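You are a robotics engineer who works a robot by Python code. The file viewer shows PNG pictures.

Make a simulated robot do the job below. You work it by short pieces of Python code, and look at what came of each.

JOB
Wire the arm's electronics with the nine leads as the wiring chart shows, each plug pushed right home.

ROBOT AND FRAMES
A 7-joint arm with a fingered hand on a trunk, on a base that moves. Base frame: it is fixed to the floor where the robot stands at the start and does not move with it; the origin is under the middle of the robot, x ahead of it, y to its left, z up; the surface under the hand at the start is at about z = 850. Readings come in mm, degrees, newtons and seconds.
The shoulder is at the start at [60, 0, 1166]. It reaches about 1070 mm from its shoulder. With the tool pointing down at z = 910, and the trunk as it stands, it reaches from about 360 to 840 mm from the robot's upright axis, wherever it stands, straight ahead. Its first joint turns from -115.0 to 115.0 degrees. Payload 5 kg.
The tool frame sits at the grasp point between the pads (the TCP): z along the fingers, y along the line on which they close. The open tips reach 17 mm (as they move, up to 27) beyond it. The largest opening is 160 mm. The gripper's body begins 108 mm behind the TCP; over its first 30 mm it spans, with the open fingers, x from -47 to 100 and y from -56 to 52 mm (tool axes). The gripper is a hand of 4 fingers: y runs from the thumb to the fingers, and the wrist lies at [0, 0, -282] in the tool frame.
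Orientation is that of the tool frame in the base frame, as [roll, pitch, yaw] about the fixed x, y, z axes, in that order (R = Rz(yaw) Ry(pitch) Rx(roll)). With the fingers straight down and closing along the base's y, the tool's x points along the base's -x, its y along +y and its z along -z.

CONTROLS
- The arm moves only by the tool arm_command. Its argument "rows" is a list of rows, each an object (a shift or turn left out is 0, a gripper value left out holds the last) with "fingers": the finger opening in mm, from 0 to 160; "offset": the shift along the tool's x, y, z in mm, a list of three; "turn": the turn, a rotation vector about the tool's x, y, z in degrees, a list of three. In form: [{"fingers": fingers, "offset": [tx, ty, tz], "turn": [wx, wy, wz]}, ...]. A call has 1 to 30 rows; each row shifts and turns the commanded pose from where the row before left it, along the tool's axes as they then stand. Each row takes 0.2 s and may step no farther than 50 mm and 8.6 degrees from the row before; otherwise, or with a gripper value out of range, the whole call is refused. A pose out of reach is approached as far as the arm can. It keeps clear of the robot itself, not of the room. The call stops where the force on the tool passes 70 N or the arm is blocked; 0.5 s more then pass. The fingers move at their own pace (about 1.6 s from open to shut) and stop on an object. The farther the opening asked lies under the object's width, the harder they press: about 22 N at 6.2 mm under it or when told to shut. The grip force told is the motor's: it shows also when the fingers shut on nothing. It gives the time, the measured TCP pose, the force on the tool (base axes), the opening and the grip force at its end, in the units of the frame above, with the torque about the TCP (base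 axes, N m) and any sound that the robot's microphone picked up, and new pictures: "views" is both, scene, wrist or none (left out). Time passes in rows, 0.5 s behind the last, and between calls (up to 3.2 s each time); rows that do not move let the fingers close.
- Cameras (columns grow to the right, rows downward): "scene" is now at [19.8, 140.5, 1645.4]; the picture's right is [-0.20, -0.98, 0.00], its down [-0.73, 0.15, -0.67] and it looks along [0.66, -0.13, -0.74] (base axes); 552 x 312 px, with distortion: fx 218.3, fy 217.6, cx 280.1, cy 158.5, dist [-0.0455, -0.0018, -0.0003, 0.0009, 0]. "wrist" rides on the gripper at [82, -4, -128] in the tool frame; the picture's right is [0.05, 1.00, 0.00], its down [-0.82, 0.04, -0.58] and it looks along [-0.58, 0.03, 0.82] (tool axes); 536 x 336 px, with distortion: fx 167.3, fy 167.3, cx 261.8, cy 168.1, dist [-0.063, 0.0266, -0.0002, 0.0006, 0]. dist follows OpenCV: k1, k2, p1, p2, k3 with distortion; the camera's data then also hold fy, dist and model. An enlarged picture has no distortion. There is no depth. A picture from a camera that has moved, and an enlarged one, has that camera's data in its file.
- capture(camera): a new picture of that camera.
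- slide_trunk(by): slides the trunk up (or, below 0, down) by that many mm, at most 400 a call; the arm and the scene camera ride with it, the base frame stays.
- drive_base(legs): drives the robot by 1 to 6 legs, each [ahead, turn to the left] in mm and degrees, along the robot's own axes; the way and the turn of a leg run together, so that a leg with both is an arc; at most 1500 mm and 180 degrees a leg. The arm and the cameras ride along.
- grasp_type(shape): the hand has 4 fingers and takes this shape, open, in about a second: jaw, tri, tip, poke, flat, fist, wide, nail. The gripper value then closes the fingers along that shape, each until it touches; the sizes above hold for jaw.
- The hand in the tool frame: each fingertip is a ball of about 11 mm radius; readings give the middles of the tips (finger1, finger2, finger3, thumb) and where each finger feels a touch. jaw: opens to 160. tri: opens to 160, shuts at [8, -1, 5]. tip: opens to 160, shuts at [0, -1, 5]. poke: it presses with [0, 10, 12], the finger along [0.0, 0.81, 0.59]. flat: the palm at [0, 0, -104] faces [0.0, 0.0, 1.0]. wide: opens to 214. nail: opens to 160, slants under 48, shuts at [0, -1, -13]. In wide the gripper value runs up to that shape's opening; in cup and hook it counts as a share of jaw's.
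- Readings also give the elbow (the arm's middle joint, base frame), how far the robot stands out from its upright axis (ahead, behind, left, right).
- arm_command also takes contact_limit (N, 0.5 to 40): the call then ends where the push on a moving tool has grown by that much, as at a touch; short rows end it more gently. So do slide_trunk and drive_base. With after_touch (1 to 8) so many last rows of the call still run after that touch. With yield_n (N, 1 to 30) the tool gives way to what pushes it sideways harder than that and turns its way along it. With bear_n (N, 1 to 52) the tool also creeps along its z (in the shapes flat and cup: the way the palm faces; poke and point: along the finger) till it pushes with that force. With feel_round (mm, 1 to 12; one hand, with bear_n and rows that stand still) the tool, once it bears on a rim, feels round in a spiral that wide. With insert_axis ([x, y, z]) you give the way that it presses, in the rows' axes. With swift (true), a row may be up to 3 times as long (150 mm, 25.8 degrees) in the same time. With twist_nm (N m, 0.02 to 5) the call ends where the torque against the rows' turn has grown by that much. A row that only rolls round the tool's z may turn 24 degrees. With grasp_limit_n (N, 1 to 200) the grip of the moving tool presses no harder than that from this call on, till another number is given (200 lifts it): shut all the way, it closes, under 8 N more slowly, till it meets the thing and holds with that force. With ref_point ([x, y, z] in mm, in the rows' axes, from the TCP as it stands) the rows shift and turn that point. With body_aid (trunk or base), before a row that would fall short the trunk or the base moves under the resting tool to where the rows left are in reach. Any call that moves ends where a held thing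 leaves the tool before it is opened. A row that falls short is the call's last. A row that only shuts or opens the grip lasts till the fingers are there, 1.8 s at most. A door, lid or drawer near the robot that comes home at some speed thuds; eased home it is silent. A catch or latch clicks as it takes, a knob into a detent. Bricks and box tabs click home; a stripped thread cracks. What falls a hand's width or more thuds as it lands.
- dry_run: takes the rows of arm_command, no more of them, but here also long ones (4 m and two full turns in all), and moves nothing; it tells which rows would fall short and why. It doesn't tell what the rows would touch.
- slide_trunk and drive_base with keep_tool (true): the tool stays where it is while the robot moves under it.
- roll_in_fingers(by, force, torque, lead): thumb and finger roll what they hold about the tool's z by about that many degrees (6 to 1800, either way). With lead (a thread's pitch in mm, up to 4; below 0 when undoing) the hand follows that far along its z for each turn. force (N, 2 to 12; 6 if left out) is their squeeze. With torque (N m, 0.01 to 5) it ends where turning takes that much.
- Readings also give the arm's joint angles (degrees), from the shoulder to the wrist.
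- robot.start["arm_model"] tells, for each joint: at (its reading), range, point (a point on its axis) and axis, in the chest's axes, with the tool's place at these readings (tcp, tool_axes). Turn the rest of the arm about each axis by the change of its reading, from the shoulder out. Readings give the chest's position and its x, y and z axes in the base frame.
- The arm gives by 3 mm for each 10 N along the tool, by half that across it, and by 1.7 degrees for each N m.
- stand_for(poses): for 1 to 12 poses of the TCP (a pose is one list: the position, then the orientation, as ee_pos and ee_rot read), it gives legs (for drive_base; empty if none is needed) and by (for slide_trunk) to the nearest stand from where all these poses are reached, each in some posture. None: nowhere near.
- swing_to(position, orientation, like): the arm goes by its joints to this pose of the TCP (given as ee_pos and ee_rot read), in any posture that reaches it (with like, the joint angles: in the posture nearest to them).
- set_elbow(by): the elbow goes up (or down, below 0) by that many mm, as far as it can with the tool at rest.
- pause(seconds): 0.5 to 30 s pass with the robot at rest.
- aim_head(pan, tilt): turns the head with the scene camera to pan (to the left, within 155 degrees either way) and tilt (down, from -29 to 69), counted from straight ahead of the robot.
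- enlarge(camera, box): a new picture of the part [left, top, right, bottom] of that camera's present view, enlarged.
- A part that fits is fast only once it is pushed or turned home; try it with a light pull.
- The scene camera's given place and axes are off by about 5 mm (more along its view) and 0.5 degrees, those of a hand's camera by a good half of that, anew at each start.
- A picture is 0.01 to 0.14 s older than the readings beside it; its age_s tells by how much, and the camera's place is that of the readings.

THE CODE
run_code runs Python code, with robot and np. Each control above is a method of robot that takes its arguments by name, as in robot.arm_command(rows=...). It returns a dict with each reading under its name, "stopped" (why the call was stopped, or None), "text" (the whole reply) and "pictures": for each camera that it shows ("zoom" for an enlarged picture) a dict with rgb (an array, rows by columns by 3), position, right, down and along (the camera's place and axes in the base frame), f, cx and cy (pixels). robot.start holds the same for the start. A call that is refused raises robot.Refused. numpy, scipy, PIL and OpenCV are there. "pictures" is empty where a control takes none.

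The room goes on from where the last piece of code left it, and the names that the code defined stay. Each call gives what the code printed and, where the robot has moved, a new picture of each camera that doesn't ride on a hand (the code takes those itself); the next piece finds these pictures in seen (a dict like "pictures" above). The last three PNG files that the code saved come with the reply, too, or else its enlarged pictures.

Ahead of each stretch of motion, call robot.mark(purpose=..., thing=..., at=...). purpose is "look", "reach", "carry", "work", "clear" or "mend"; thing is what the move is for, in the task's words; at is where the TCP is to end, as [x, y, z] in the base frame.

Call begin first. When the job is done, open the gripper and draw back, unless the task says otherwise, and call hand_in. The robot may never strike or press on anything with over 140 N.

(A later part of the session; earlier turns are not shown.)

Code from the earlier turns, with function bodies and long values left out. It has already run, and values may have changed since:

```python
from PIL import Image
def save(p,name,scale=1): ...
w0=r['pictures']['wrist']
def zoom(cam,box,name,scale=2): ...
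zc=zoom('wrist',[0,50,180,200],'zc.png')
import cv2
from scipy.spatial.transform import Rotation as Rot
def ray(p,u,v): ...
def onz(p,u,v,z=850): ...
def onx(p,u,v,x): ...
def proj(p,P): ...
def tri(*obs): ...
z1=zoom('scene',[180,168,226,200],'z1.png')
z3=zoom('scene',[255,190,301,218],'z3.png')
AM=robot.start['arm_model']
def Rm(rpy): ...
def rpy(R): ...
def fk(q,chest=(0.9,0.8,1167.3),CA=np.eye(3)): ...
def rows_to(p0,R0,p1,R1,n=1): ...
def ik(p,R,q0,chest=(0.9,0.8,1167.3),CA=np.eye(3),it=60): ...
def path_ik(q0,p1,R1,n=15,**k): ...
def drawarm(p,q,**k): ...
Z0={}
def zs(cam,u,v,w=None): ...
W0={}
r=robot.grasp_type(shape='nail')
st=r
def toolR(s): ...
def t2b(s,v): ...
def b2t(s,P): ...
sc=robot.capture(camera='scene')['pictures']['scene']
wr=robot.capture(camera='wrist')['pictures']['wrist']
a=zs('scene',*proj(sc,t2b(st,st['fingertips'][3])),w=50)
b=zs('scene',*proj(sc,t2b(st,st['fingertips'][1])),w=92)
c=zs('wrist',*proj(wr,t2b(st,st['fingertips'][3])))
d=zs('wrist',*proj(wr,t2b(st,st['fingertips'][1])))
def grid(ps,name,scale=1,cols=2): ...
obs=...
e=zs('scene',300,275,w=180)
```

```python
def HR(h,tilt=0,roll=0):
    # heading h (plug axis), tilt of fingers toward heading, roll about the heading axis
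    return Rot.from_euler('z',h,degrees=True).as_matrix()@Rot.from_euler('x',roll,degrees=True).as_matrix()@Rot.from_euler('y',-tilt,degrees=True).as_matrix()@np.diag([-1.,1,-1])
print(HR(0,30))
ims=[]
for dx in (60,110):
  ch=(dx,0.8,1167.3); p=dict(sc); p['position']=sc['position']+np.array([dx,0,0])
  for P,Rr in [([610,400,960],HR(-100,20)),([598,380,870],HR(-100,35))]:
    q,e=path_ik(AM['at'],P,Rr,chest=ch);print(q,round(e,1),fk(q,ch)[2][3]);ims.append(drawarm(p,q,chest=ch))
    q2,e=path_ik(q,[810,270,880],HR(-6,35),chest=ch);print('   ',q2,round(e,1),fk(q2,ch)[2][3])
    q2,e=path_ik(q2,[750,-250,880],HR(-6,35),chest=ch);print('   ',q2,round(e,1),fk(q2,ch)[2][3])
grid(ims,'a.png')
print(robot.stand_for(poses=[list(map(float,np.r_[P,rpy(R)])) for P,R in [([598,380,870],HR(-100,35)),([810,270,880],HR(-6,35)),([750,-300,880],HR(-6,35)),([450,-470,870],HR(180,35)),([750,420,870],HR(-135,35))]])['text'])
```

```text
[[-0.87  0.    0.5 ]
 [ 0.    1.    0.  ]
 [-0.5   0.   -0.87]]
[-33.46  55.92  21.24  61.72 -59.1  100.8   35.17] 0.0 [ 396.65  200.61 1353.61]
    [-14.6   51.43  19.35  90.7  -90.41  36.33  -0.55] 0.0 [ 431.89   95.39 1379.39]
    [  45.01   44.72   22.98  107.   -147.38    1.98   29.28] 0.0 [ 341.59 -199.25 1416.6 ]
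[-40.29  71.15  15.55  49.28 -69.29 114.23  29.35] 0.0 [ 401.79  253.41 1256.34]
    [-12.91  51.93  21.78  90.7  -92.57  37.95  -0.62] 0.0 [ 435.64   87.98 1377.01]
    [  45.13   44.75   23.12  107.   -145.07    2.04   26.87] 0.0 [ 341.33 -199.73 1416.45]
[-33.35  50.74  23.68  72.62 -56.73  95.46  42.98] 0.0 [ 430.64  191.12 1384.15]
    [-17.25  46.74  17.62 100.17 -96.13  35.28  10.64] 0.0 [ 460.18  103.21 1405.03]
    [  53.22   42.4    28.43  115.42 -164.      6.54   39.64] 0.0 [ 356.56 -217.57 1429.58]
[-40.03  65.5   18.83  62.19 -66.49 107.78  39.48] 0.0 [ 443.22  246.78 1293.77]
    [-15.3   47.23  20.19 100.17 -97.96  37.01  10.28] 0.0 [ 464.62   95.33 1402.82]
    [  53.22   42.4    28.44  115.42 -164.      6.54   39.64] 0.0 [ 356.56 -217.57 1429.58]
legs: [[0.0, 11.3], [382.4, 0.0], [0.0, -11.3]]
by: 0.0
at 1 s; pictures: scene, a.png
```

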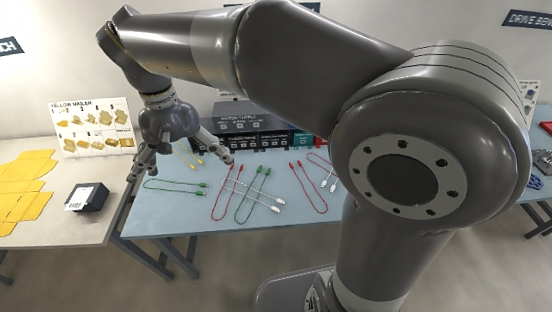

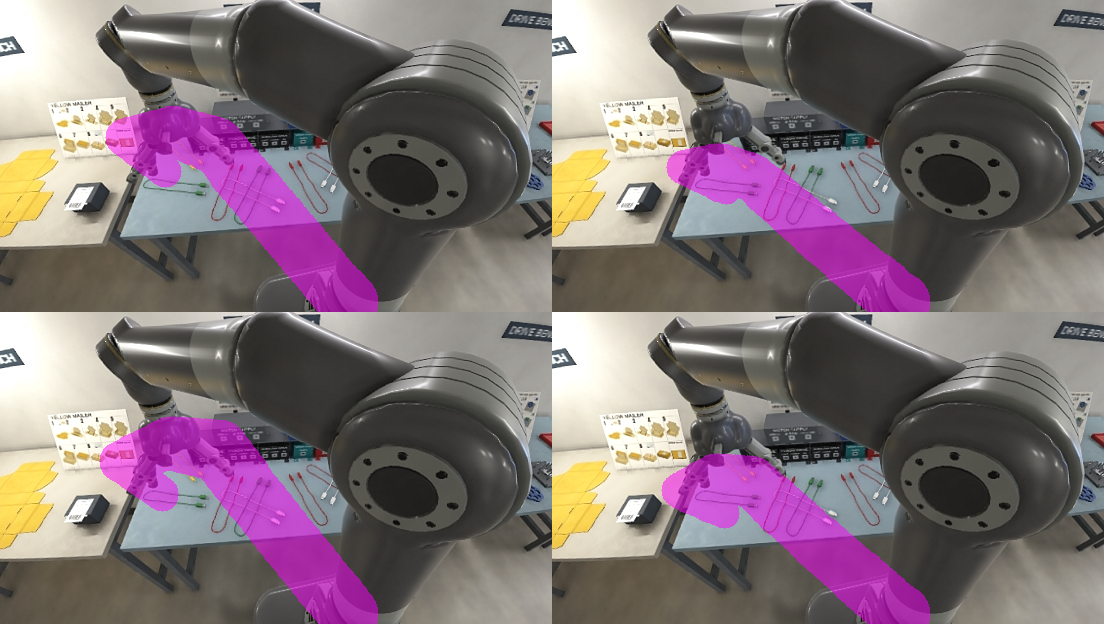

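```python
from scipy.spatial.transform import Slerp
LOG=[]
def upd(r,show=True):
    global st
    st=r; LOG.append({k:v for k,v in r.items() if k!='pictures'})
    if show:
        keys=['t','ee_pos','ee_rot','contact_force','moment','gripper_width','finger_force','fingertips','joint angles']
        print('|',' '.join(f"{k}={r.get(k)}" for k in keys))
        ex={k:v for k,v in r.items() if k not in keys+['text','pictures','shape','elbow','trunk travel left (down, up)','robot x, y, heading','stands out','chest position','chest axes','head pan, tilt'] and v is not None}
        if ex: print('   ',ex)
    return r
def pos(): return np.array(st['ee_pos'],float)
def ori(): return toolR(st)
def chest(): return dict(chest=st['chest position'],CA=np.array(st['chest axes']))
def plan(wps,step=35,astep=7,fingers=None,p0=None,R0=None,smooth=True,nmin=1,fspan=(0,1)):
    # wps: list of (p,R); corner-rounded path, eased; returns rows and poses
    p0=pos() if p0 is None else np.array(p0,float); R0=ori() if R0 is None else R0
    P=[p0]+[np.array(w[0],float) for w in wps]; Rs=[R0]
    for w in wps: Rs.append(Rs[-1] if w[1] is None else w[1])
    RR=Rot.from_matrix(np.array(Rs))
    seg=[max(np.linalg.norm(P[i+1]-P[i])/step,np.degrees((RR[i].inv()*RR[i+1]).magnitude())/astep,1e-3) for i in range(len(wps))]
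    S=np.r_[0,np.cumsum(seg)];L=S[-1]
    n=max(int(np.ceil(L+(1.0 if smooth and L>2 else 0))),nmin)
    if smooth and L>2:
        w=np.ones(n);w[0]=w[-1]=0.5
    else: w=np.ones(n)
    ss=np.clip(np.cumsum(w)/w.sum()*L,0,L)
    sl=Slerp(S,RR);P=np.array(P);rows=[];poses=[];pp,Rp=p0,R0
    g0=st['gripper_width']
    for k,s in enumerate(ss):
        p=np.array([np.interp(s,S,P[:,j]) for j in range(3)]);R=sl(s).as_matrix()
        row=dict(offset=[float(x) for x in Rp.T@(p-pp)],turn=[float(x) for x in Rot.from_matrix(Rp.T@R).as_rotvec(degrees=True)])
        if fingers is not None and k==int(fspan[0]*(n-1)): row['fingers']=float(fingers)
        rows.append(row);poses.append((p,R));pp,Rp=p,R
    return rows,poses
def go(wps,step=35,astep=7,fingers=None,show=True,check=True,nmin=1,tail=0,fspan=(0,1),**kw):
    rows,poses=plan(wps,step,astep,fingers,nmin=nmin,fspan=fspan)
    rows+= [dict(offset=[0,0,0]) for _ in range(tail)]
    for i in range(0,len(rows),30):
        part=rows[i:i+30]
        if check:
            d=robot.dry_run(rows=part)
            if 'every row is in reach' not in d['text']:
                print('DRY:',d['text']); return None
        r=upd(robot.arm_command(rows=part,**kw),show)
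        if r['stopped']: break
    return r
r=upd(robot.drive_base(legs=[[110,0]])); print(r['text'])
sc1=r['pictures']['scene']
Z1={k:zs('scene',u,v) for k,(u,v) in dict(a=(240,150),b=(290,160)).items()}
r=go([([600,420,965],HR(-103,25))],fingers=30)
print(r['text'])
```

```text
| t=2.5 ee_pos=[512.0, 287.0, 1247.0] ee_rot=[-179.9, 0.0, 180.0] contact_force=[0.1, -0.3, 0.4] moment=[0.02, 0.0, -0.01] gripper_width=160.0 finger_force=0.0 fingertips=[[29.5, 124.5, -14.7], [-0.1, 89.9, 7.5], [-30.0, 124.6, -15.3], [-0.6, -93.1, 4.4]] joint angles=[2.3, 2.2, 43.7, 97.4, -31.1, 97.2, -78.0]
t: 2.5
ee_pos: [512.0, 287.0, 1247.0]
ee_rot: [-179.9, 0.0, 180.0]
contact_force: [0.1, -0.3, 0.4]
moment: [0.02, 0.0, -0.01]
gripper_width: 160.0
finger_force: 0.0
shape: nail
fingertips: [[29.5, 124.5, -14.7], [-0.1, 89.9, 7.5], [-30.0, 124.6, -15.3], [-0.6, -93.1, 4.4]]
joint angles: [2.3, 2.2, 43.7, 97.4, -31.1, 97.2, -78.0]
elbow: [215.0, 27.5, 1553.3]
trunk travel left (down, up): [-775.0, 215.0]
robot x, y, heading: [108.7, 1.5, 0.1]
stands out: [456.0, 302.0, 426.0, 345.0]
chest position: [111.1, -0.1, 1166.1]
chest axes: [[1.0, 0.001, 0.0003], [-0.001, 1.0, -0.0001], [-0.0003, 0.0001, 1.0]]
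head pan, tilt: [-11.5, 47.8]
| t=6.4 ee_pos=[599.4, 420.3, 966.5] ee_rot=[-179.9, 24.9, 77.1] contact_force=[0.1, -0.1, 0.6] moment=[0.02, -0.01, 0.02] gripper_width=30.9 finger_force=0.0 fingertips=[[29.5, 124.5, -14.7], [-0.4, 25.6, -12.2], [-30.0, 124.6, -15.3], [-0.3, -27.8, -13.8]] joint angles=[-38.5, 55.4, 21.5, 63.2, -61.1, 107.6, 40.0]
    {"joints allow a turn about the tool's z of": [140.0, -210.0]}
t: 6.4
ee_pos: [599.4, 420.3, 966.5]
ee_rot: [-179.9, 24.9, 77.1]
contact_force: [0.1, -0.1, 0.6]
moment: [0.02, -0.01, 0.02]
gripper_width: 30.9
finger_force: 0.0
shape: nail
fingertips: [[29.5, 124.5, -14.7], [-0.4, 25.6, -12.2], [-30.0, 124.6, -15.3], [-0.3, -27.8, -13.8]]
joint angles: [-38.5, 55.4, 21.5, 63.2, -61.1, 107.6, 40.0]
elbow: [427.5, 221.8, 1356.0]
joints allow a turn about the tool's z of: [140.0, -210.0]
trunk travel left (down, up): [-775.0, 215.0]
robot x, y, heading: [108.6, 1.5, 0.1]
stands out: [634.0, 302.0, 604.0, 345.0]
chest position: [111.2, -0.0, 1165.8]
chest axes: [[1.0, 0.001, 0.0001], [-0.001, 1.0, -0.0002], [-0.0001, 0.0002, 1.0]]
head pan, tilt: [-11.5, 47.7]
at 6 s; pictures: scene, 037_zoom.png, 038_zoom.png
```

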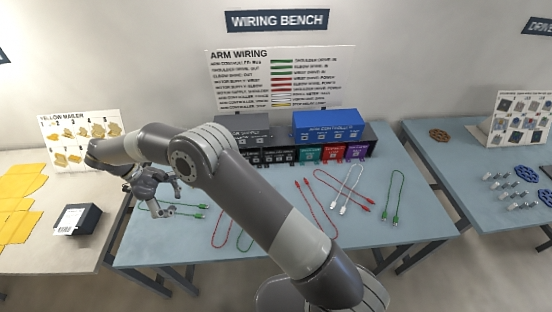

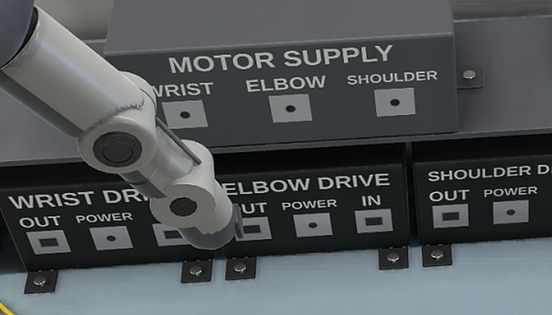

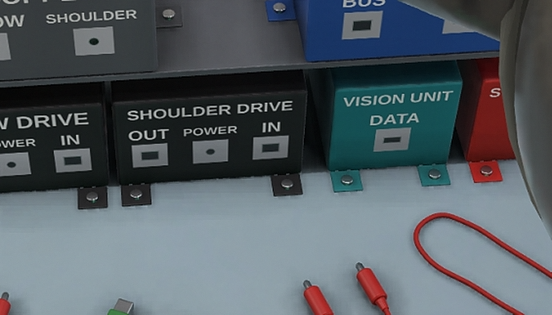

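```python
sc2=seen['scene']
ch=zs('scene',282,78,w=165);save(ch,'a.png',2)
Z2={k:zs('scene',u,v) for k,(u,v) in dict(a=(332,142),b=(280,150),c=(345,195),d=(395,200),e=(175,205)).items()}
save(Z2['a'],'b.png',2)
wr=robot.capture(camera='wrist')['pictures']['wrist']; st1=st
grid([Z2['e'],wr,Z2['c'],Z2['d']],'c.png',1.4)
```

```text
at 6 s; pictures: a.png, b.png, c.png
```

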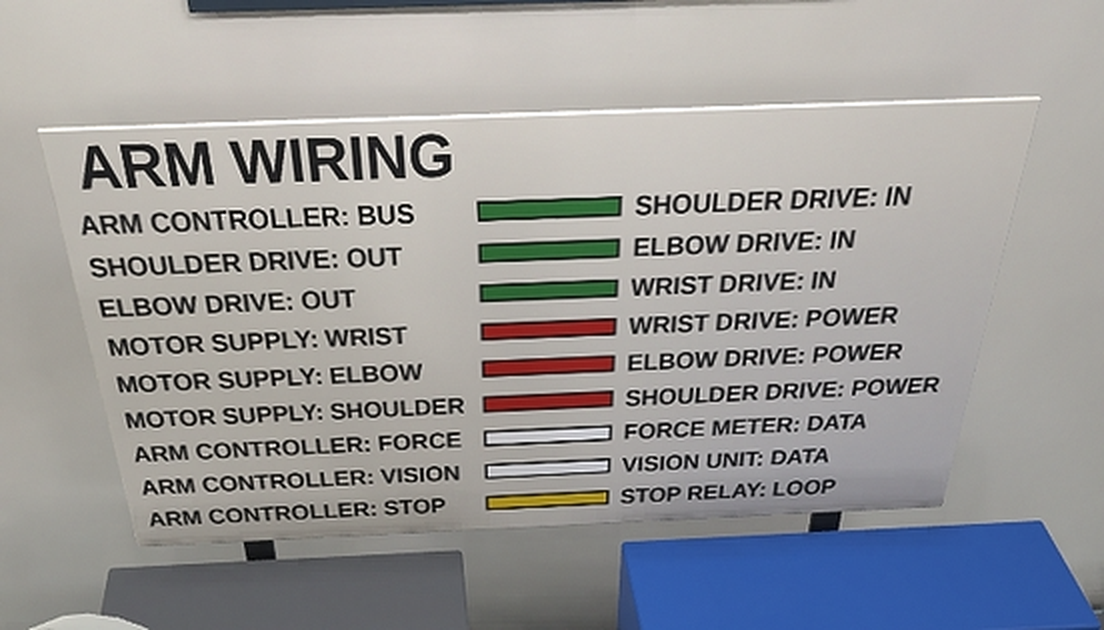

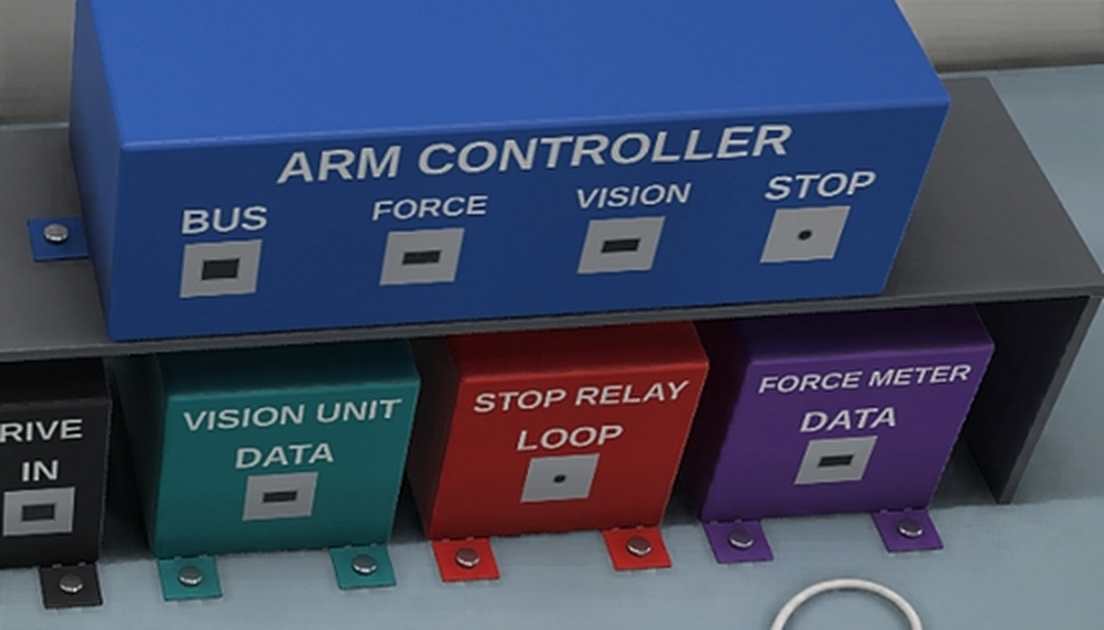

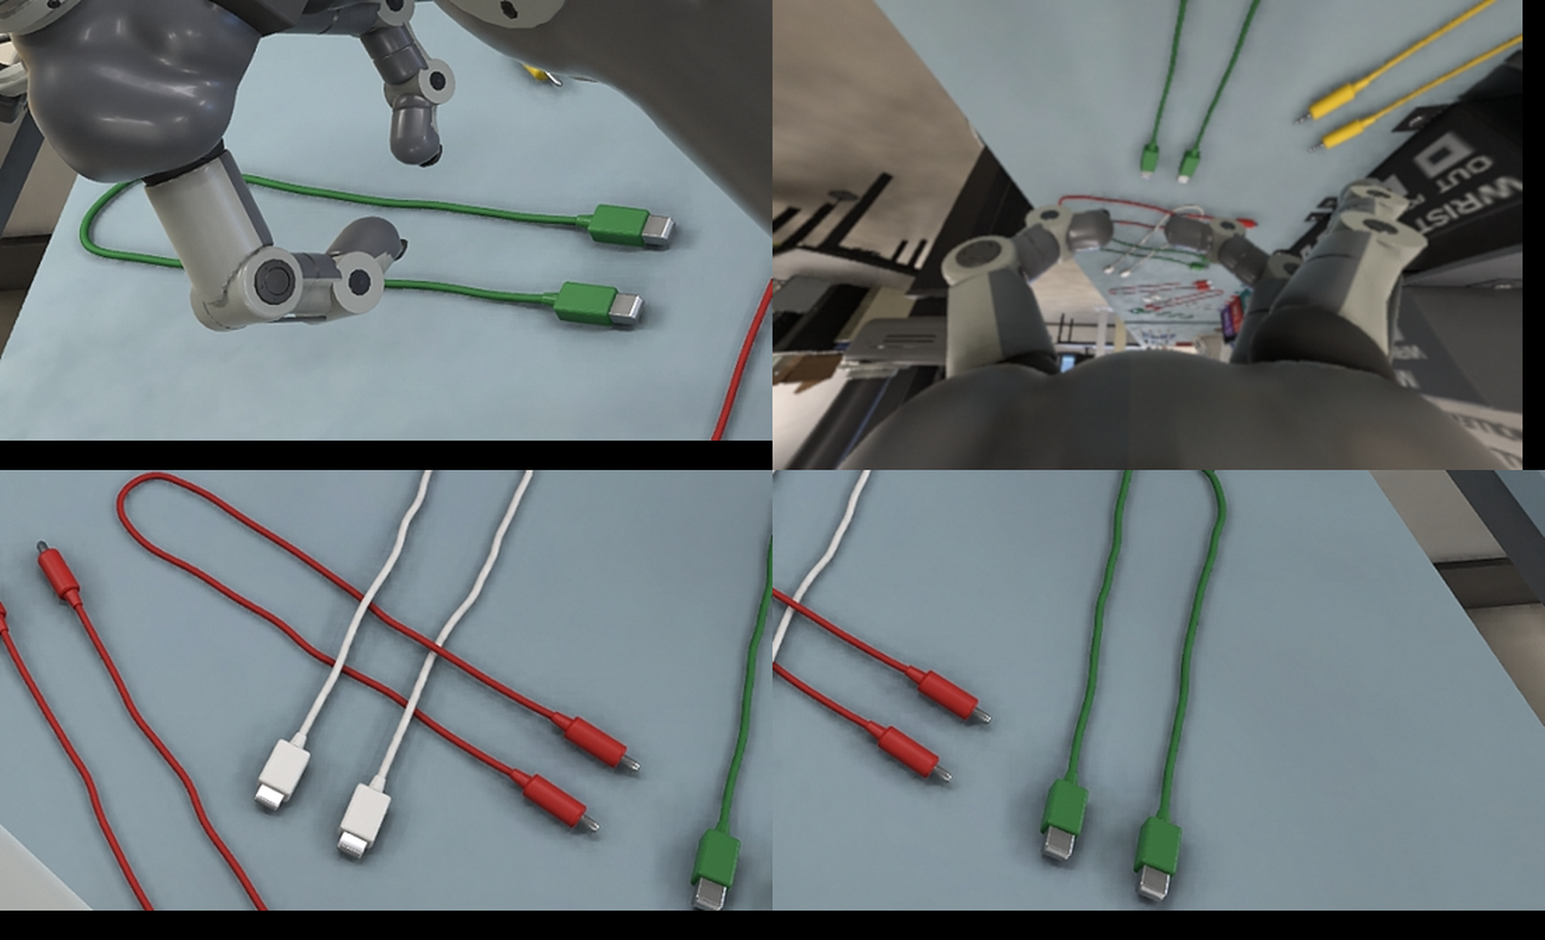

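```python
def rot180(p):
    q=dict(p);H,W=p['rgb'].shape[:2];q['rgb']=p['rgb'][::-1,::-1].copy();q['cx']=W-1-p['cx'];q['cy']=H-1-p['cy']
    q['right']=-np.array(p['right']);q['down']=-np.array(p['down'])
    if q.get('dist') is not None:
        d=list(q['dist']);d[2]*=-1;d[3]*=-1;q['dist']=d
    return q
def zw(u,v,w=None): return rot180(zs('wrist',u,v,w))
fa=zw(262,165,w=180); save(fa,'a.png',2)
fb=zw(285,120); save(fb,'b.png',2)
fc=zs('scene',176,208,w=46); save(fc,'c.png',2)
```

```text
at 6 s; pictures: a.png, b.png, c.png
```

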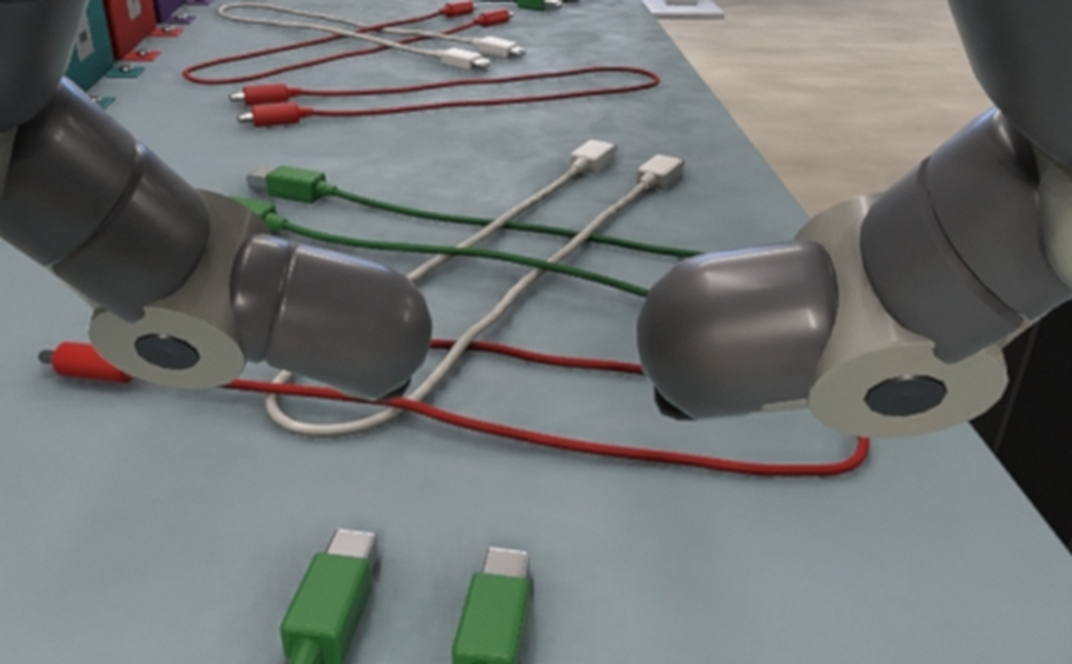

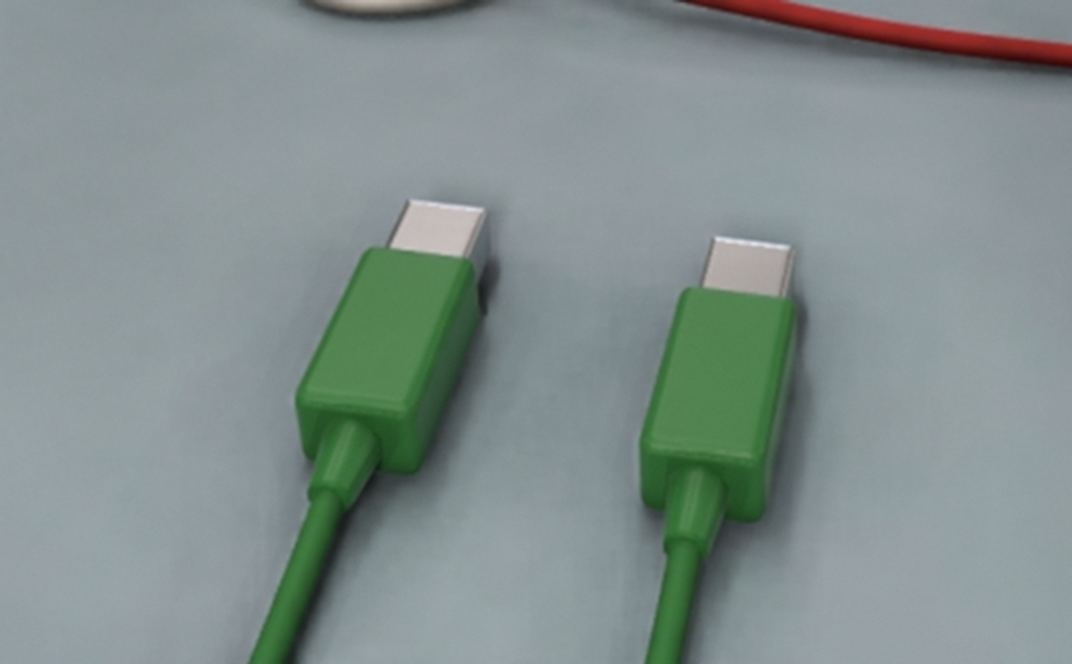

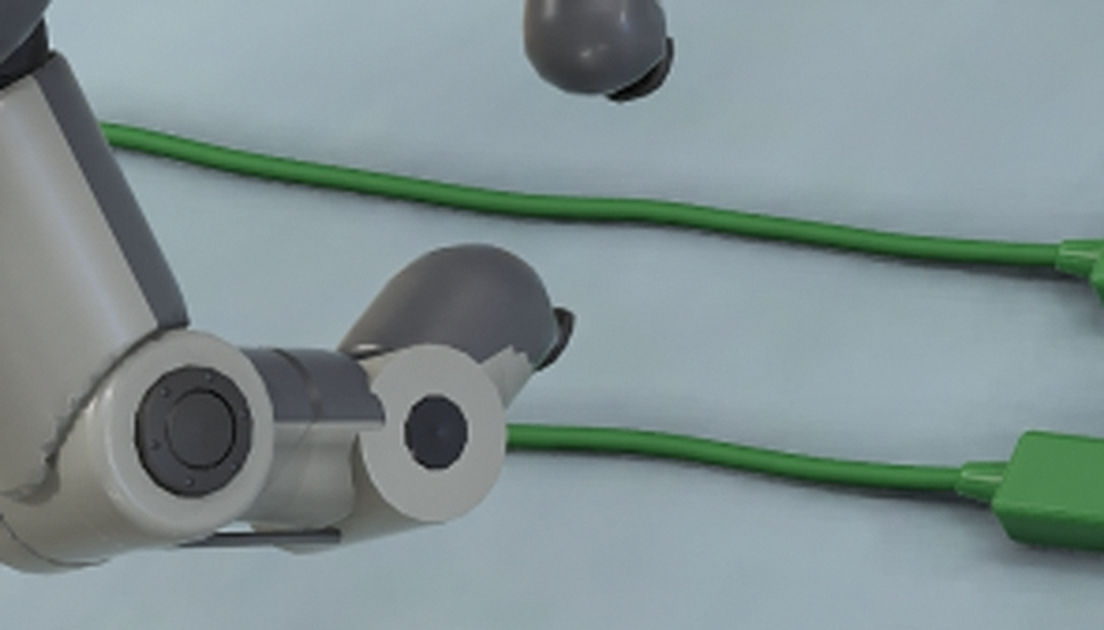

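```python
from scipy.optimize import least_squares
# green plug nearest the robot, in fb: top face corners, rear bottom corners, nose tip
px={'tfl':(683,288),'tfr':(797,298),'trl':(641,448),'trr':(768,461),'brl':(644,508),'brr':(764,523),'nl':(713,237),'nr':(795,244)}
def gm(x):
    X,Y,h,L,W,H,n,nw=x;Rz=Rot.from_euler('z',h,degrees=True).as_matrix()
    m=np.array([[0,W/2,H],[0,-W/2,H],[-L,W/2,H],[-L,-W/2,H],[-L,W/2,0],[-L,-W/2,0],[n,nw/2,H/2+4.2],[n,-nw/2,H/2+4.2]])
    return m@Rz.T+[X,Y,850]
f=lambda x:(proj(fb,gm(x))*2-np.array(list(px.values()))).ravel()
s=least_squares(f,[590,360,-105,26,16,14,12,11]);print(s.x,s.fun.round(1))
print(b2t(st1,fb['position']),fb['f'])
pa=zs('scene',373,203,w=46);pb=zs('scene',338,208,w=46)
pc=zw(365,85,w=89);pd=zs('scene',400,220,w=46)
grid([pa,pb,pc,pd],'a.png',1.5)
```

```text
[ 597.03  362.61 -107.76   26.81   15.24   10.9    11.27   11.4 ] [ 0.3 -1.4  0.   1.5  0.9 -1.1 -1.4  1.1 -0.3 -0.1  1.7  0.3 -0.6 -1.2 -0.8  0.9]
[  83.18   -3.35 -128.79] 963.9
at 6 s; pictures: a.png
```

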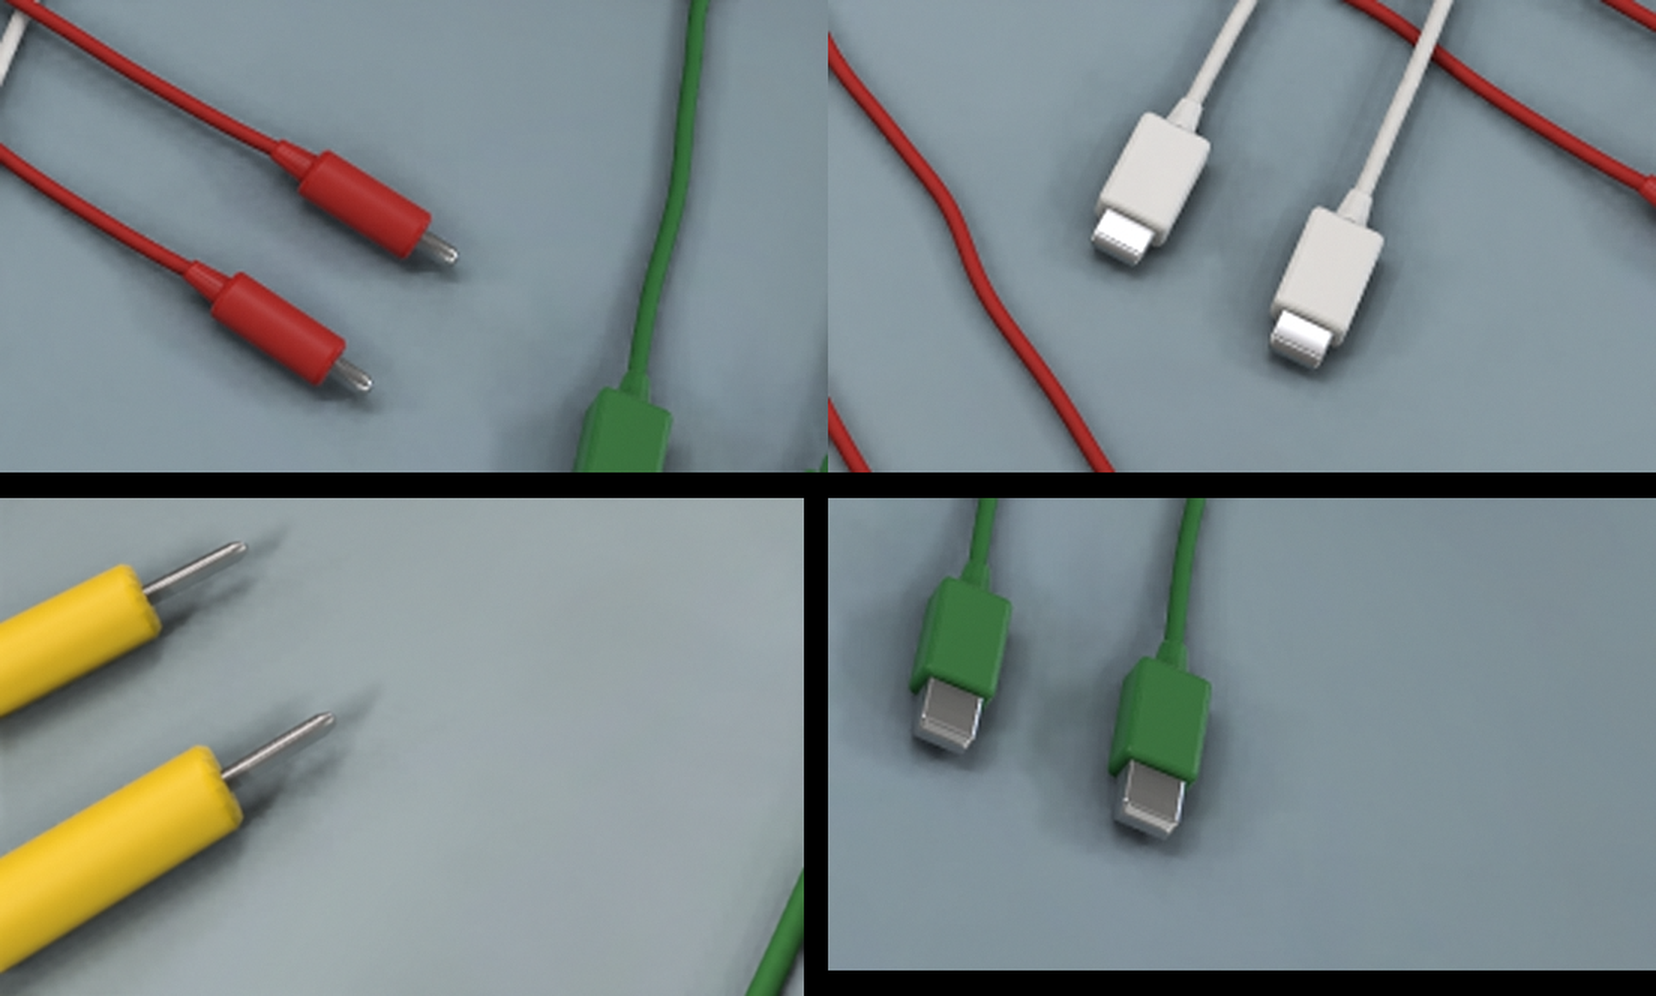

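```python
from scipy.spatial import ConvexHull
from scipy import ndimage as ndi
DIM={'green':dict(L=28,W=16,H=12,n=13,nw=11.5,nh=8,round=False),'white':dict(L=28,W=19,H=10,n=10,nw=14,nh=4.6,round=False),
     'red':dict(L=28,W=12,H=12,n=11,nw=5.5,nh=5.5,round=True),'yellow':dict(L=28,W=11,H=11,n=14,nw=3.5,nh=3.5,round=True)}
_sph=np.array([[np.cos(a)*np.cos(b),np.sin(a)*np.cos(b),np.sin(b)] for a in np.radians(np.arange(0,360,30)) for b in np.radians([-60,-30,0,30,60])]+[[0,0,1],[0,0,-1]])
def bodypts(d,rr=1.3):
    if d['round']:
        a=np.radians(np.arange(0,360,10));r=d['W']/2;rr=0.8
        return np.vstack([np.c_[np.full(36,x),q*np.cos(a),q*np.sin(a)] for x,q in[(0,r-rr),(-rr,r),(-d['L']+rr,r),(-d['L'],r-rr)]])
    c=np.array([[x,y*(d['W']/2-rr),z*(d['H']/2-rr)] for x in(-rr,-d['L']+rr) for y in(-1,1) for z in(-1,1)])
    return (c[:,None]+rr*_sph[None]).reshape(-1,3)
def nosepts(d):
    if d['round']:
        a=np.radians(np.arange(0,360,20));r=d['nw']/2
        return np.vstack([np.c_[np.full(18,x),q*np.cos(a),q*np.sin(a)] for x,q in[(0,r),(d['n']-1.2,r),(d['n'],r-1)]])
    return np.array([[x,y*(d['nw']/2-c),z*(d['nh']/2-c)] for x,c in((0,0),(d['n']-1,0),(d['n'],0.8)) for y in(-1,1) for z in(-1,1)])
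def score(p,col):
    I=p['rgb'].astype(float);R,G,B=I[...,0],I[...,1],I[...,2];S=I.sum(2)+40
    if col=='green': s=(G-(R+B)/2)/S/0.14
    elif col=='red': s=(R-(G+B)/2)/S/0.30
    elif col=='yellow': s=((R+G)/2-B)/S/0.25
    else: s=((R-B)/S+0.05)/0.06*0.5+(S-400)/300*0.5
    return np.clip(s,0,1.2)
def hull2(uv):
    h=ConvexHull(uv);return uv[h.vertices]
def outline(p,X,n=120):
    V=hull2(proj(p,X));E=np.roll(V,-1,0)-V;l=np.linalg.norm(E,axis=1);c=np.r_[0,np.cumsum(l)]
    s=(np.arange(n)+.5)/n*c[-1];i=np.searchsorted(c,s)-1
    P=V[i]+E[i]*((s-c[i])/l[i])[:,None];N=np.c_[E[i,1],-E[i,0]]/l[i,None]
    return P,N
def edges(S,P,N,rad,thr=0.25):
    t=np.arange(-rad,rad+.01,0.5);Q=P[:,None]+N[:,None]*t[None,:,None]
    v=ndi.map_coordinates(S,[Q[...,1],Q[...,0]],order=1,cval=np.nan)
    g=-ndi.gaussian_filter1d(v,2.0,axis=1,order=1,mode='nearest');g=np.nan_to_num(g)
    k=np.argmax(g*np.exp(-(t/rad)**2*0.5),1);gm_=g[np.arange(len(P)),k]
    ok=(gm_>thr/14)&(k>0)&(k<len(t)-1)
    return P+N*t[k][:,None],ok
def sdist(uv,Q):
    eq=ConvexHull(uv).equations;return (Q@eq[:,:2].T+eq[:,2]).max(1)
def fitshape(ps,col,model,x0,prior=None,rads=(14,8,5,3),valid=None):
    x=np.array(x0,float);Ss=[score(p,col) for p in ps]
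    for rad in rads:
        Qs=[]
        for p,S in zip(ps,Ss):
            P,N=outline(p,model(x));Q,ok=edges(S,P,N,rad)
            if valid is not None: ok&=valid(p,Q,x)
            Qs.append(Q[ok])
        def f(x):
            X=model(x);r=[sdist(proj(p,X),Q) for p,Q in zip(ps,Qs)]
            if prior is not None:r.append(prior(x))
            return np.concatenate(r)
        s=least_squares(f,x,loss='cauchy',f_scale=max(rad/5,0.7),diff_step=None,x_scale=1.0);x=s.x
    return x,Qs,float(np.median(np.abs(s.fun)))
TZ=850.
def Rz(h): return Rot.from_euler('z',h,degrees=True).as_matrix()
def blobs(p,col,z=None,minw=8.0):
    # plug bodies = thick parts of the colour mask; gives centre and heading
    d=DIM[col];z=TZ+d['H']/2 if z is None else z
    M=(score(p,col)>0.5).astype(np.uint8);dt=cv2.distanceTransform(M,cv2.DIST_L2,5)
    H,W=M.shape;vv,uu=np.mgrid[:H,:W];D=(uu-p['cx'])[...,None]/p['f']*p['right']+(vv-p['cy'])[...,None]/p['f']*p['down']+p['along']
    t=(z-p['position'][2])/D[...,2];X=p['position']+D*t[...,None];mm=np.abs(t)/p['f']
    core=(dt*mm>minw/2)&(t>0);lab,n=ndi.label(core);out=[]
    for i in range(1,n+1):
        Y=X[lab==i][:,:2]
        if len(Y)<15: continue
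        c=Y.mean(0);w,v=np.linalg.eigh(np.cov(Y.T));a=v[:,1]
        near=X[(M>0)][:,:2]-c;s=near@a;l=np.abs(near@[-a[1],a[0]])
        if ((s>19)&(s<40)&(l<8)).sum()>((s<-19)&(s>-40)&(l<8)).sum():a=-a
        out.append((c,np.degrees(np.arctan2(a[1],a[0]))))
    return out
def draw(p,d,O,R,Qs=None,sc=2,im=None):
    if im is None: im=cv2.resize(p['rgb'],None,fx=sc,fy=sc,interpolation=cv2.INTER_CUBIC)
    for X,c in((bodypts(d),(255,0,255)),(nosepts(d),(0,255,255))):
        V=hull2(proj(p,X@R.T+O));cv2.polylines(im,[np.round(((V+.5)*sc-.5)*16).astype(np.int32)],True,c,1,cv2.LINE_AA,4)
    return im
def fitflat(p,col,c,h,free=False):
    d=dict(DIM[col])
    def dd(x):
        e=dict(d)
        if free: e['L']=x[3];e['W']=x[4];e['H']=x[4] if d['round'] else x[5]
        return e
    model=lambda x:bodypts(dd(x))@Rz(x[2]).T+[x[0],x[1],TZ+dd(x)['H']/2]
    o=np.array(c)+Rz(h)[:2,0]*d['L']/2
    x0=[o[0],o[1],h]+([d['L'],d['W'],d['H']] if free else [])
    x,Qs,e=fitshape([p],col,model,x0,prior=(lambda x:0.3*(x[3:]-x0[3:])) if free else None)
    return np.array([x[0],x[1],TZ+dd(x)['H']/2]),x[2],dd(x),e
ims=[]
for p,col in[(fb,'green'),(pd,'green'),(pa,'red'),(pb,'white'),(z3,'white'),(W0['e'],'yellow')]:
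    im=None
    for c,h in blobs(p,col):
        try: O,hh,d,e=fitflat(p,col,c,h,True)
        except Exception as ex: print(col,c,ex);continue
        print(col,O,round(hh,1),[round(d[k],1) for k in 'LWH'],round(e,2));im=draw(p,d,O,Rz(hh),sc=1,im=im)
    ims.append(im if im is not None else p['rgb'])
grid(ims,'a.png',1.3)
```

```text
green [638.43 349.19 856.2 ] -108.9 [np.float64(26.9), np.float64(15.3), np.float64(12.4)] 0.03
green [597.78 362.57 856.02] -108.3 [np.float64(27.3), np.float64(14.4), np.float64(12.0)] 0.1
green [ 442.63 -344.43  852.17] 141.1 [np.float64(26.7), np.float64(17.5), np.float64(4.3)] 0.04
green [ 414.9  -378.57  851.85] 141.2 [np.float64(27.2), np.float64(18.0), np.float64(3.7)] 0.03
red [ 509.59 -331.18  856.23] -143.8 [np.float64(27.7), np.float64(12.5), np.float64(12.5)] 0.02
red [ 483.13 -295.68  856.22] -144.9 [np.float64(27.5), np.float64(12.4), np.float64(12.4)] 0.01
white [ 531.12 -158.22  852.59] 136.5 [np.float64(25.4), np.float64(17.1), np.float64(5.2)] 0.02
white [ 498.89 -188.12  854.12] 138.6 [np.float64(24.0), np.float64(16.9), np.float64(8.2)] 0.01
white [480.24  35.45 853.92] -127.8 [np.float64(25.5), np.float64(17.2), np.float64(7.8)] 0.01
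white [448.72  63.94 854.  ] -130.4 [np.float64(25.4), np.float64(17.0), np.float64(8.0)] 0.03
yellow [693.06 196.37 855.77] 154.6 [np.float64(28.0), np.float64(11.5), np.float64(11.5)] 0.06
yellow [714.43 236.29 856.03] 156.1 [np.float64(21.3), np.float64(12.1), np.float64(12.1)] 0.03
yellow [743.8  407.99 856.32] -142.8 [np.float64(28.2), np.float64(12.6), np.float64(12.6)] 0.08
yellow [769.87 372.85 856.32] -143.0 [np.float64(28.0), np.float64(12.6), np.float64(12.6)] 0.03
at 6 s; pictures: a.png
```

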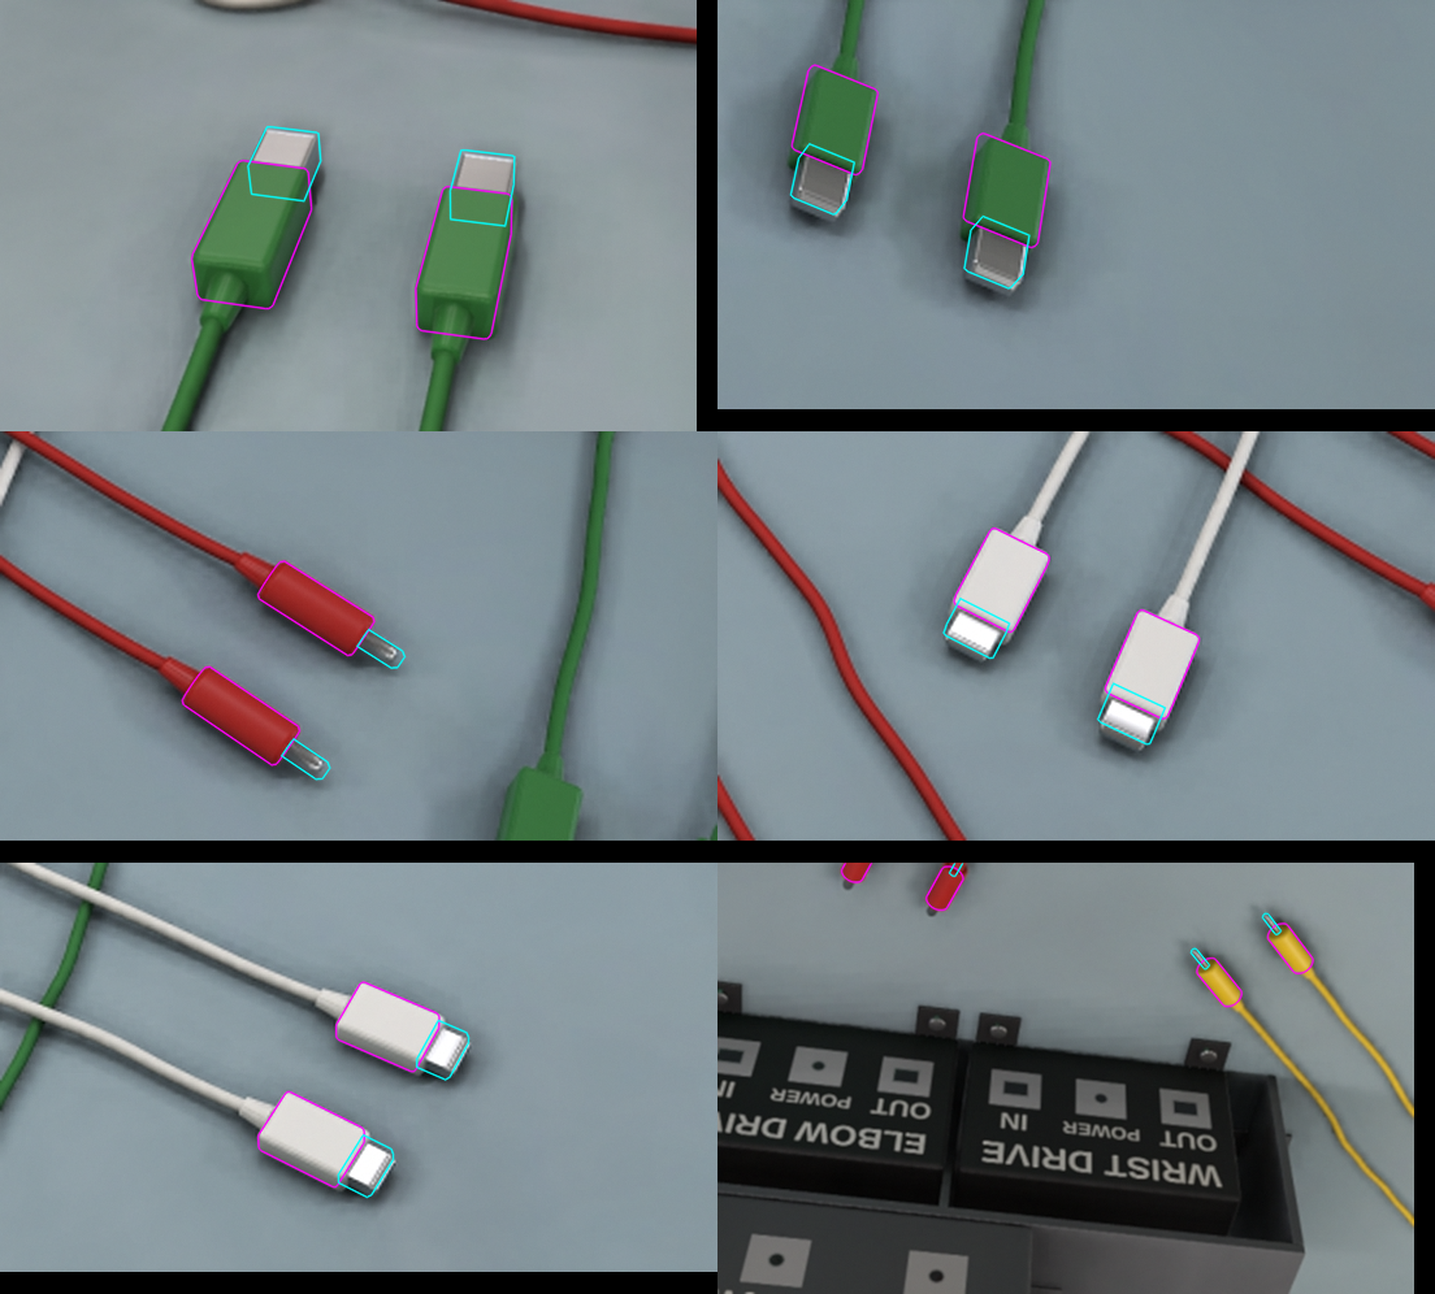

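```python
DIM['green'].update(L=27,W=15,H=12,n=13,nw=11.5,nh=8)
DIM['white'].update(L=25.5,W=17,H=8.5,n=12,nw=12,nh=4.5)
DIM['red'].update(L=27.6,W=12.2,H=12.2,n=10,nw=5.5,nh=5.5)
DIM['yellow'].update(L=28,W=12.2,H=12.2,n=14,nw=3.5,nh=3.5)
O,h,d,e=fitflat(fb,'green',[643,362],-108);print(O,h,e)
PC=np.array([0,-1,5.])   # pinch centre in the tool frame
def grasp_pose(O,h,col,tilt=35,roll=4.0,back=5.0,zc=None):
    R=HR(h,tilt,roll);c=O+Rz(h)[:,0]*(-(DIM[col]['L']-back));c[2]=TZ+11.8 if zc is None else zc
    return c-R@PC,R
G,RG=grasp_pose(O,h,'green')
robot.mark(purpose='reach',thing='first plug of the green lead for ELBOW DRIVE OUT to WRIST DRIVE IN',at=[float(x) for x in G])
upd(robot.grasp_type(shape='tip'))
r=go([(G+[0,0,40]-Rz(h)[:,0]*8,RG)],fingers=28,tail=2)
print(t2b(st,st['fingertips']))
wr=robot.capture(camera='wrist')['pictures']['wrist'];st2=st
fa=zw(*proj(wr,t2b(st,[0,0,25])),w=130)
save(rot180(wr),'a.png',2);save(fa,'b.png',2)
```

```text
[638.27 349.   856.  ] -109.50746903746109 0.4810085744726962
| t=7.3 ee_pos=[599.8, 421.5, 964.6] ee_rot=[180.0, 25.0, 77.2] contact_force=[0.2, -0.2, -0.1] moment=[0.02, -0.03, 0.0] gripper_width=158.4 finger_force=0.0 fingertips=[[29.5, 124.5, -14.7], [0.5, 86.0, 7.0], [-30.0, 124.6, -15.3], [-0.4, -89.8, 5.4]] joint angles=[-38.4, 55.3, 21.6, 63.5, -61.0, 107.3, 40.1]
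| t=9.0 ee_pos=[650.6, 378.6, 905.9] ee_rot=[175.0, 34.9, 67.6] contact_force=[0.0, 0.2, 0.0] moment=[0.03, -0.01, 0.04] gripper_width=63.9 finger_force=0.0 fingertips=[[29.5, 124.5, -14.7], [0.0, 33.7, 6.0], [-30.0, 124.6, -15.3], [0.0, -52.9, 4.2]] joint angles=[-40.9, 68.5, 12.1, 47.8, -67.3, 119.4, 33.6]
    {'mean force': [0.26, -0.2, -0.03], "joints allow a turn about the tool's z of": [140.0, -200.0]}
[[778.86 367.68 909.93]
 [681.46 364.   903.41]
 [760.44 322.87 944.47]
 [600.3  393.89 898.69]]
at 10 s; pictures: scene, a.png, b.png
```

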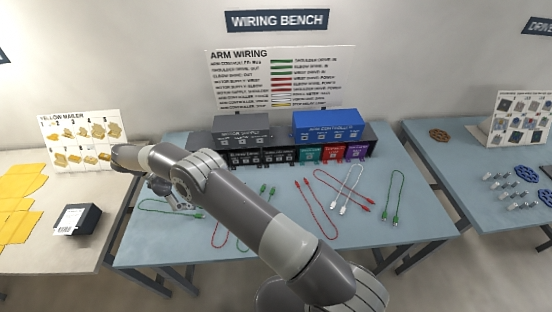

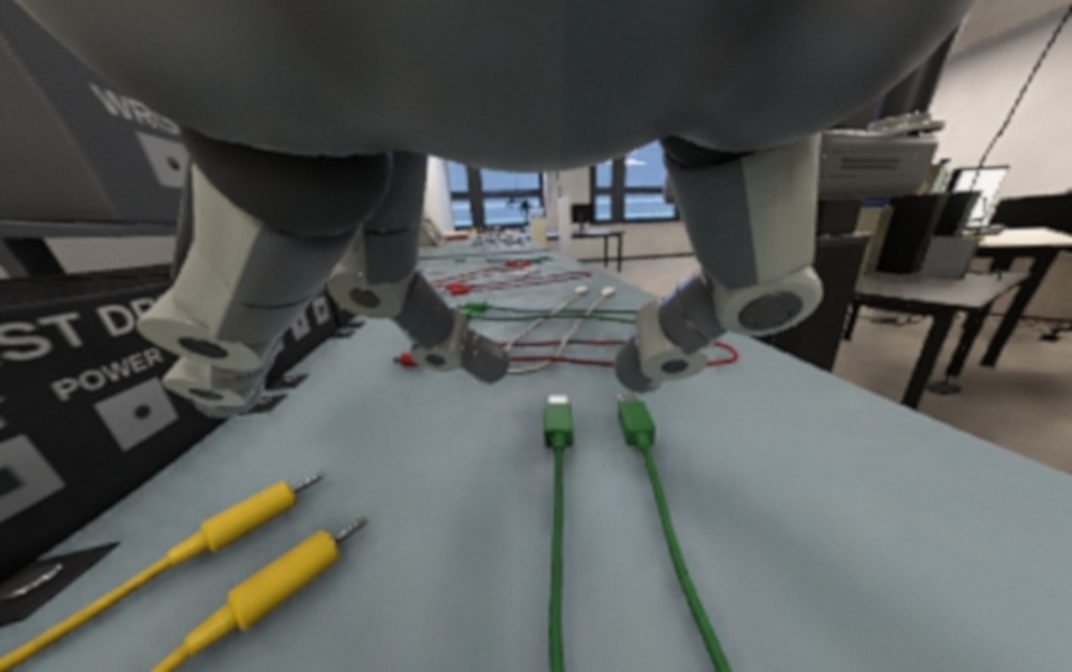

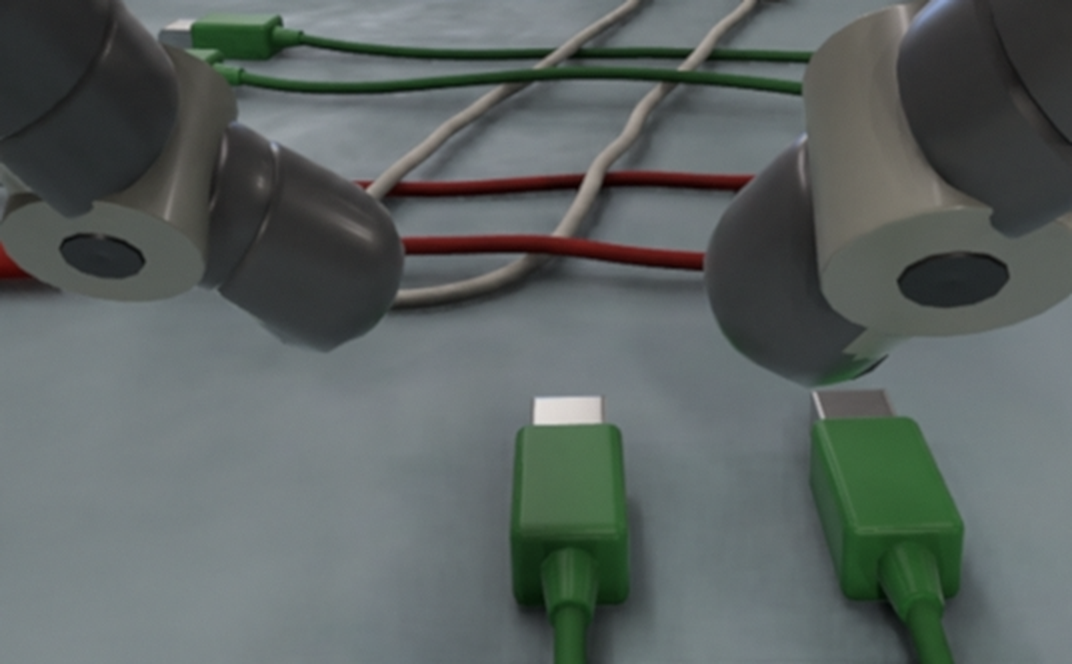

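```python
r=robot.capture(camera='wrist');print(r['text']);wr=r['pictures']['wrist']
fa=zw(*proj(wr,t2b(st,[0,0,25])),w=110)
O2,h2,d,e=fitflat(fa,'green',O[:2]-Rz(h)[:2,0]*13,h,True);print(O2,h2,d,e)
O2,h2,d,e=fitflat(fa,'green',O[:2]-Rz(h)[:2,0]*13,h);print(O2,h2,e)
im=draw(fa,d,O2,Rz(h2));Image.fromarray(im).save('a.png')
```

```text
taken
[638.77 350.74 855.98] -108.37641483935651 {'L': np.float64(26.491519458524543), 'W': np.float64(15.033567928129344), 'H': np.float64(11.962983049504654), 'n': 13, 'nw': 11.5, 'nh': 8, 'round': False} 0.0152152919714581
[638.79 350.73 856.  ] -108.28900193779603 0.0222143308133127
at 10 s; pictures: a.png
```

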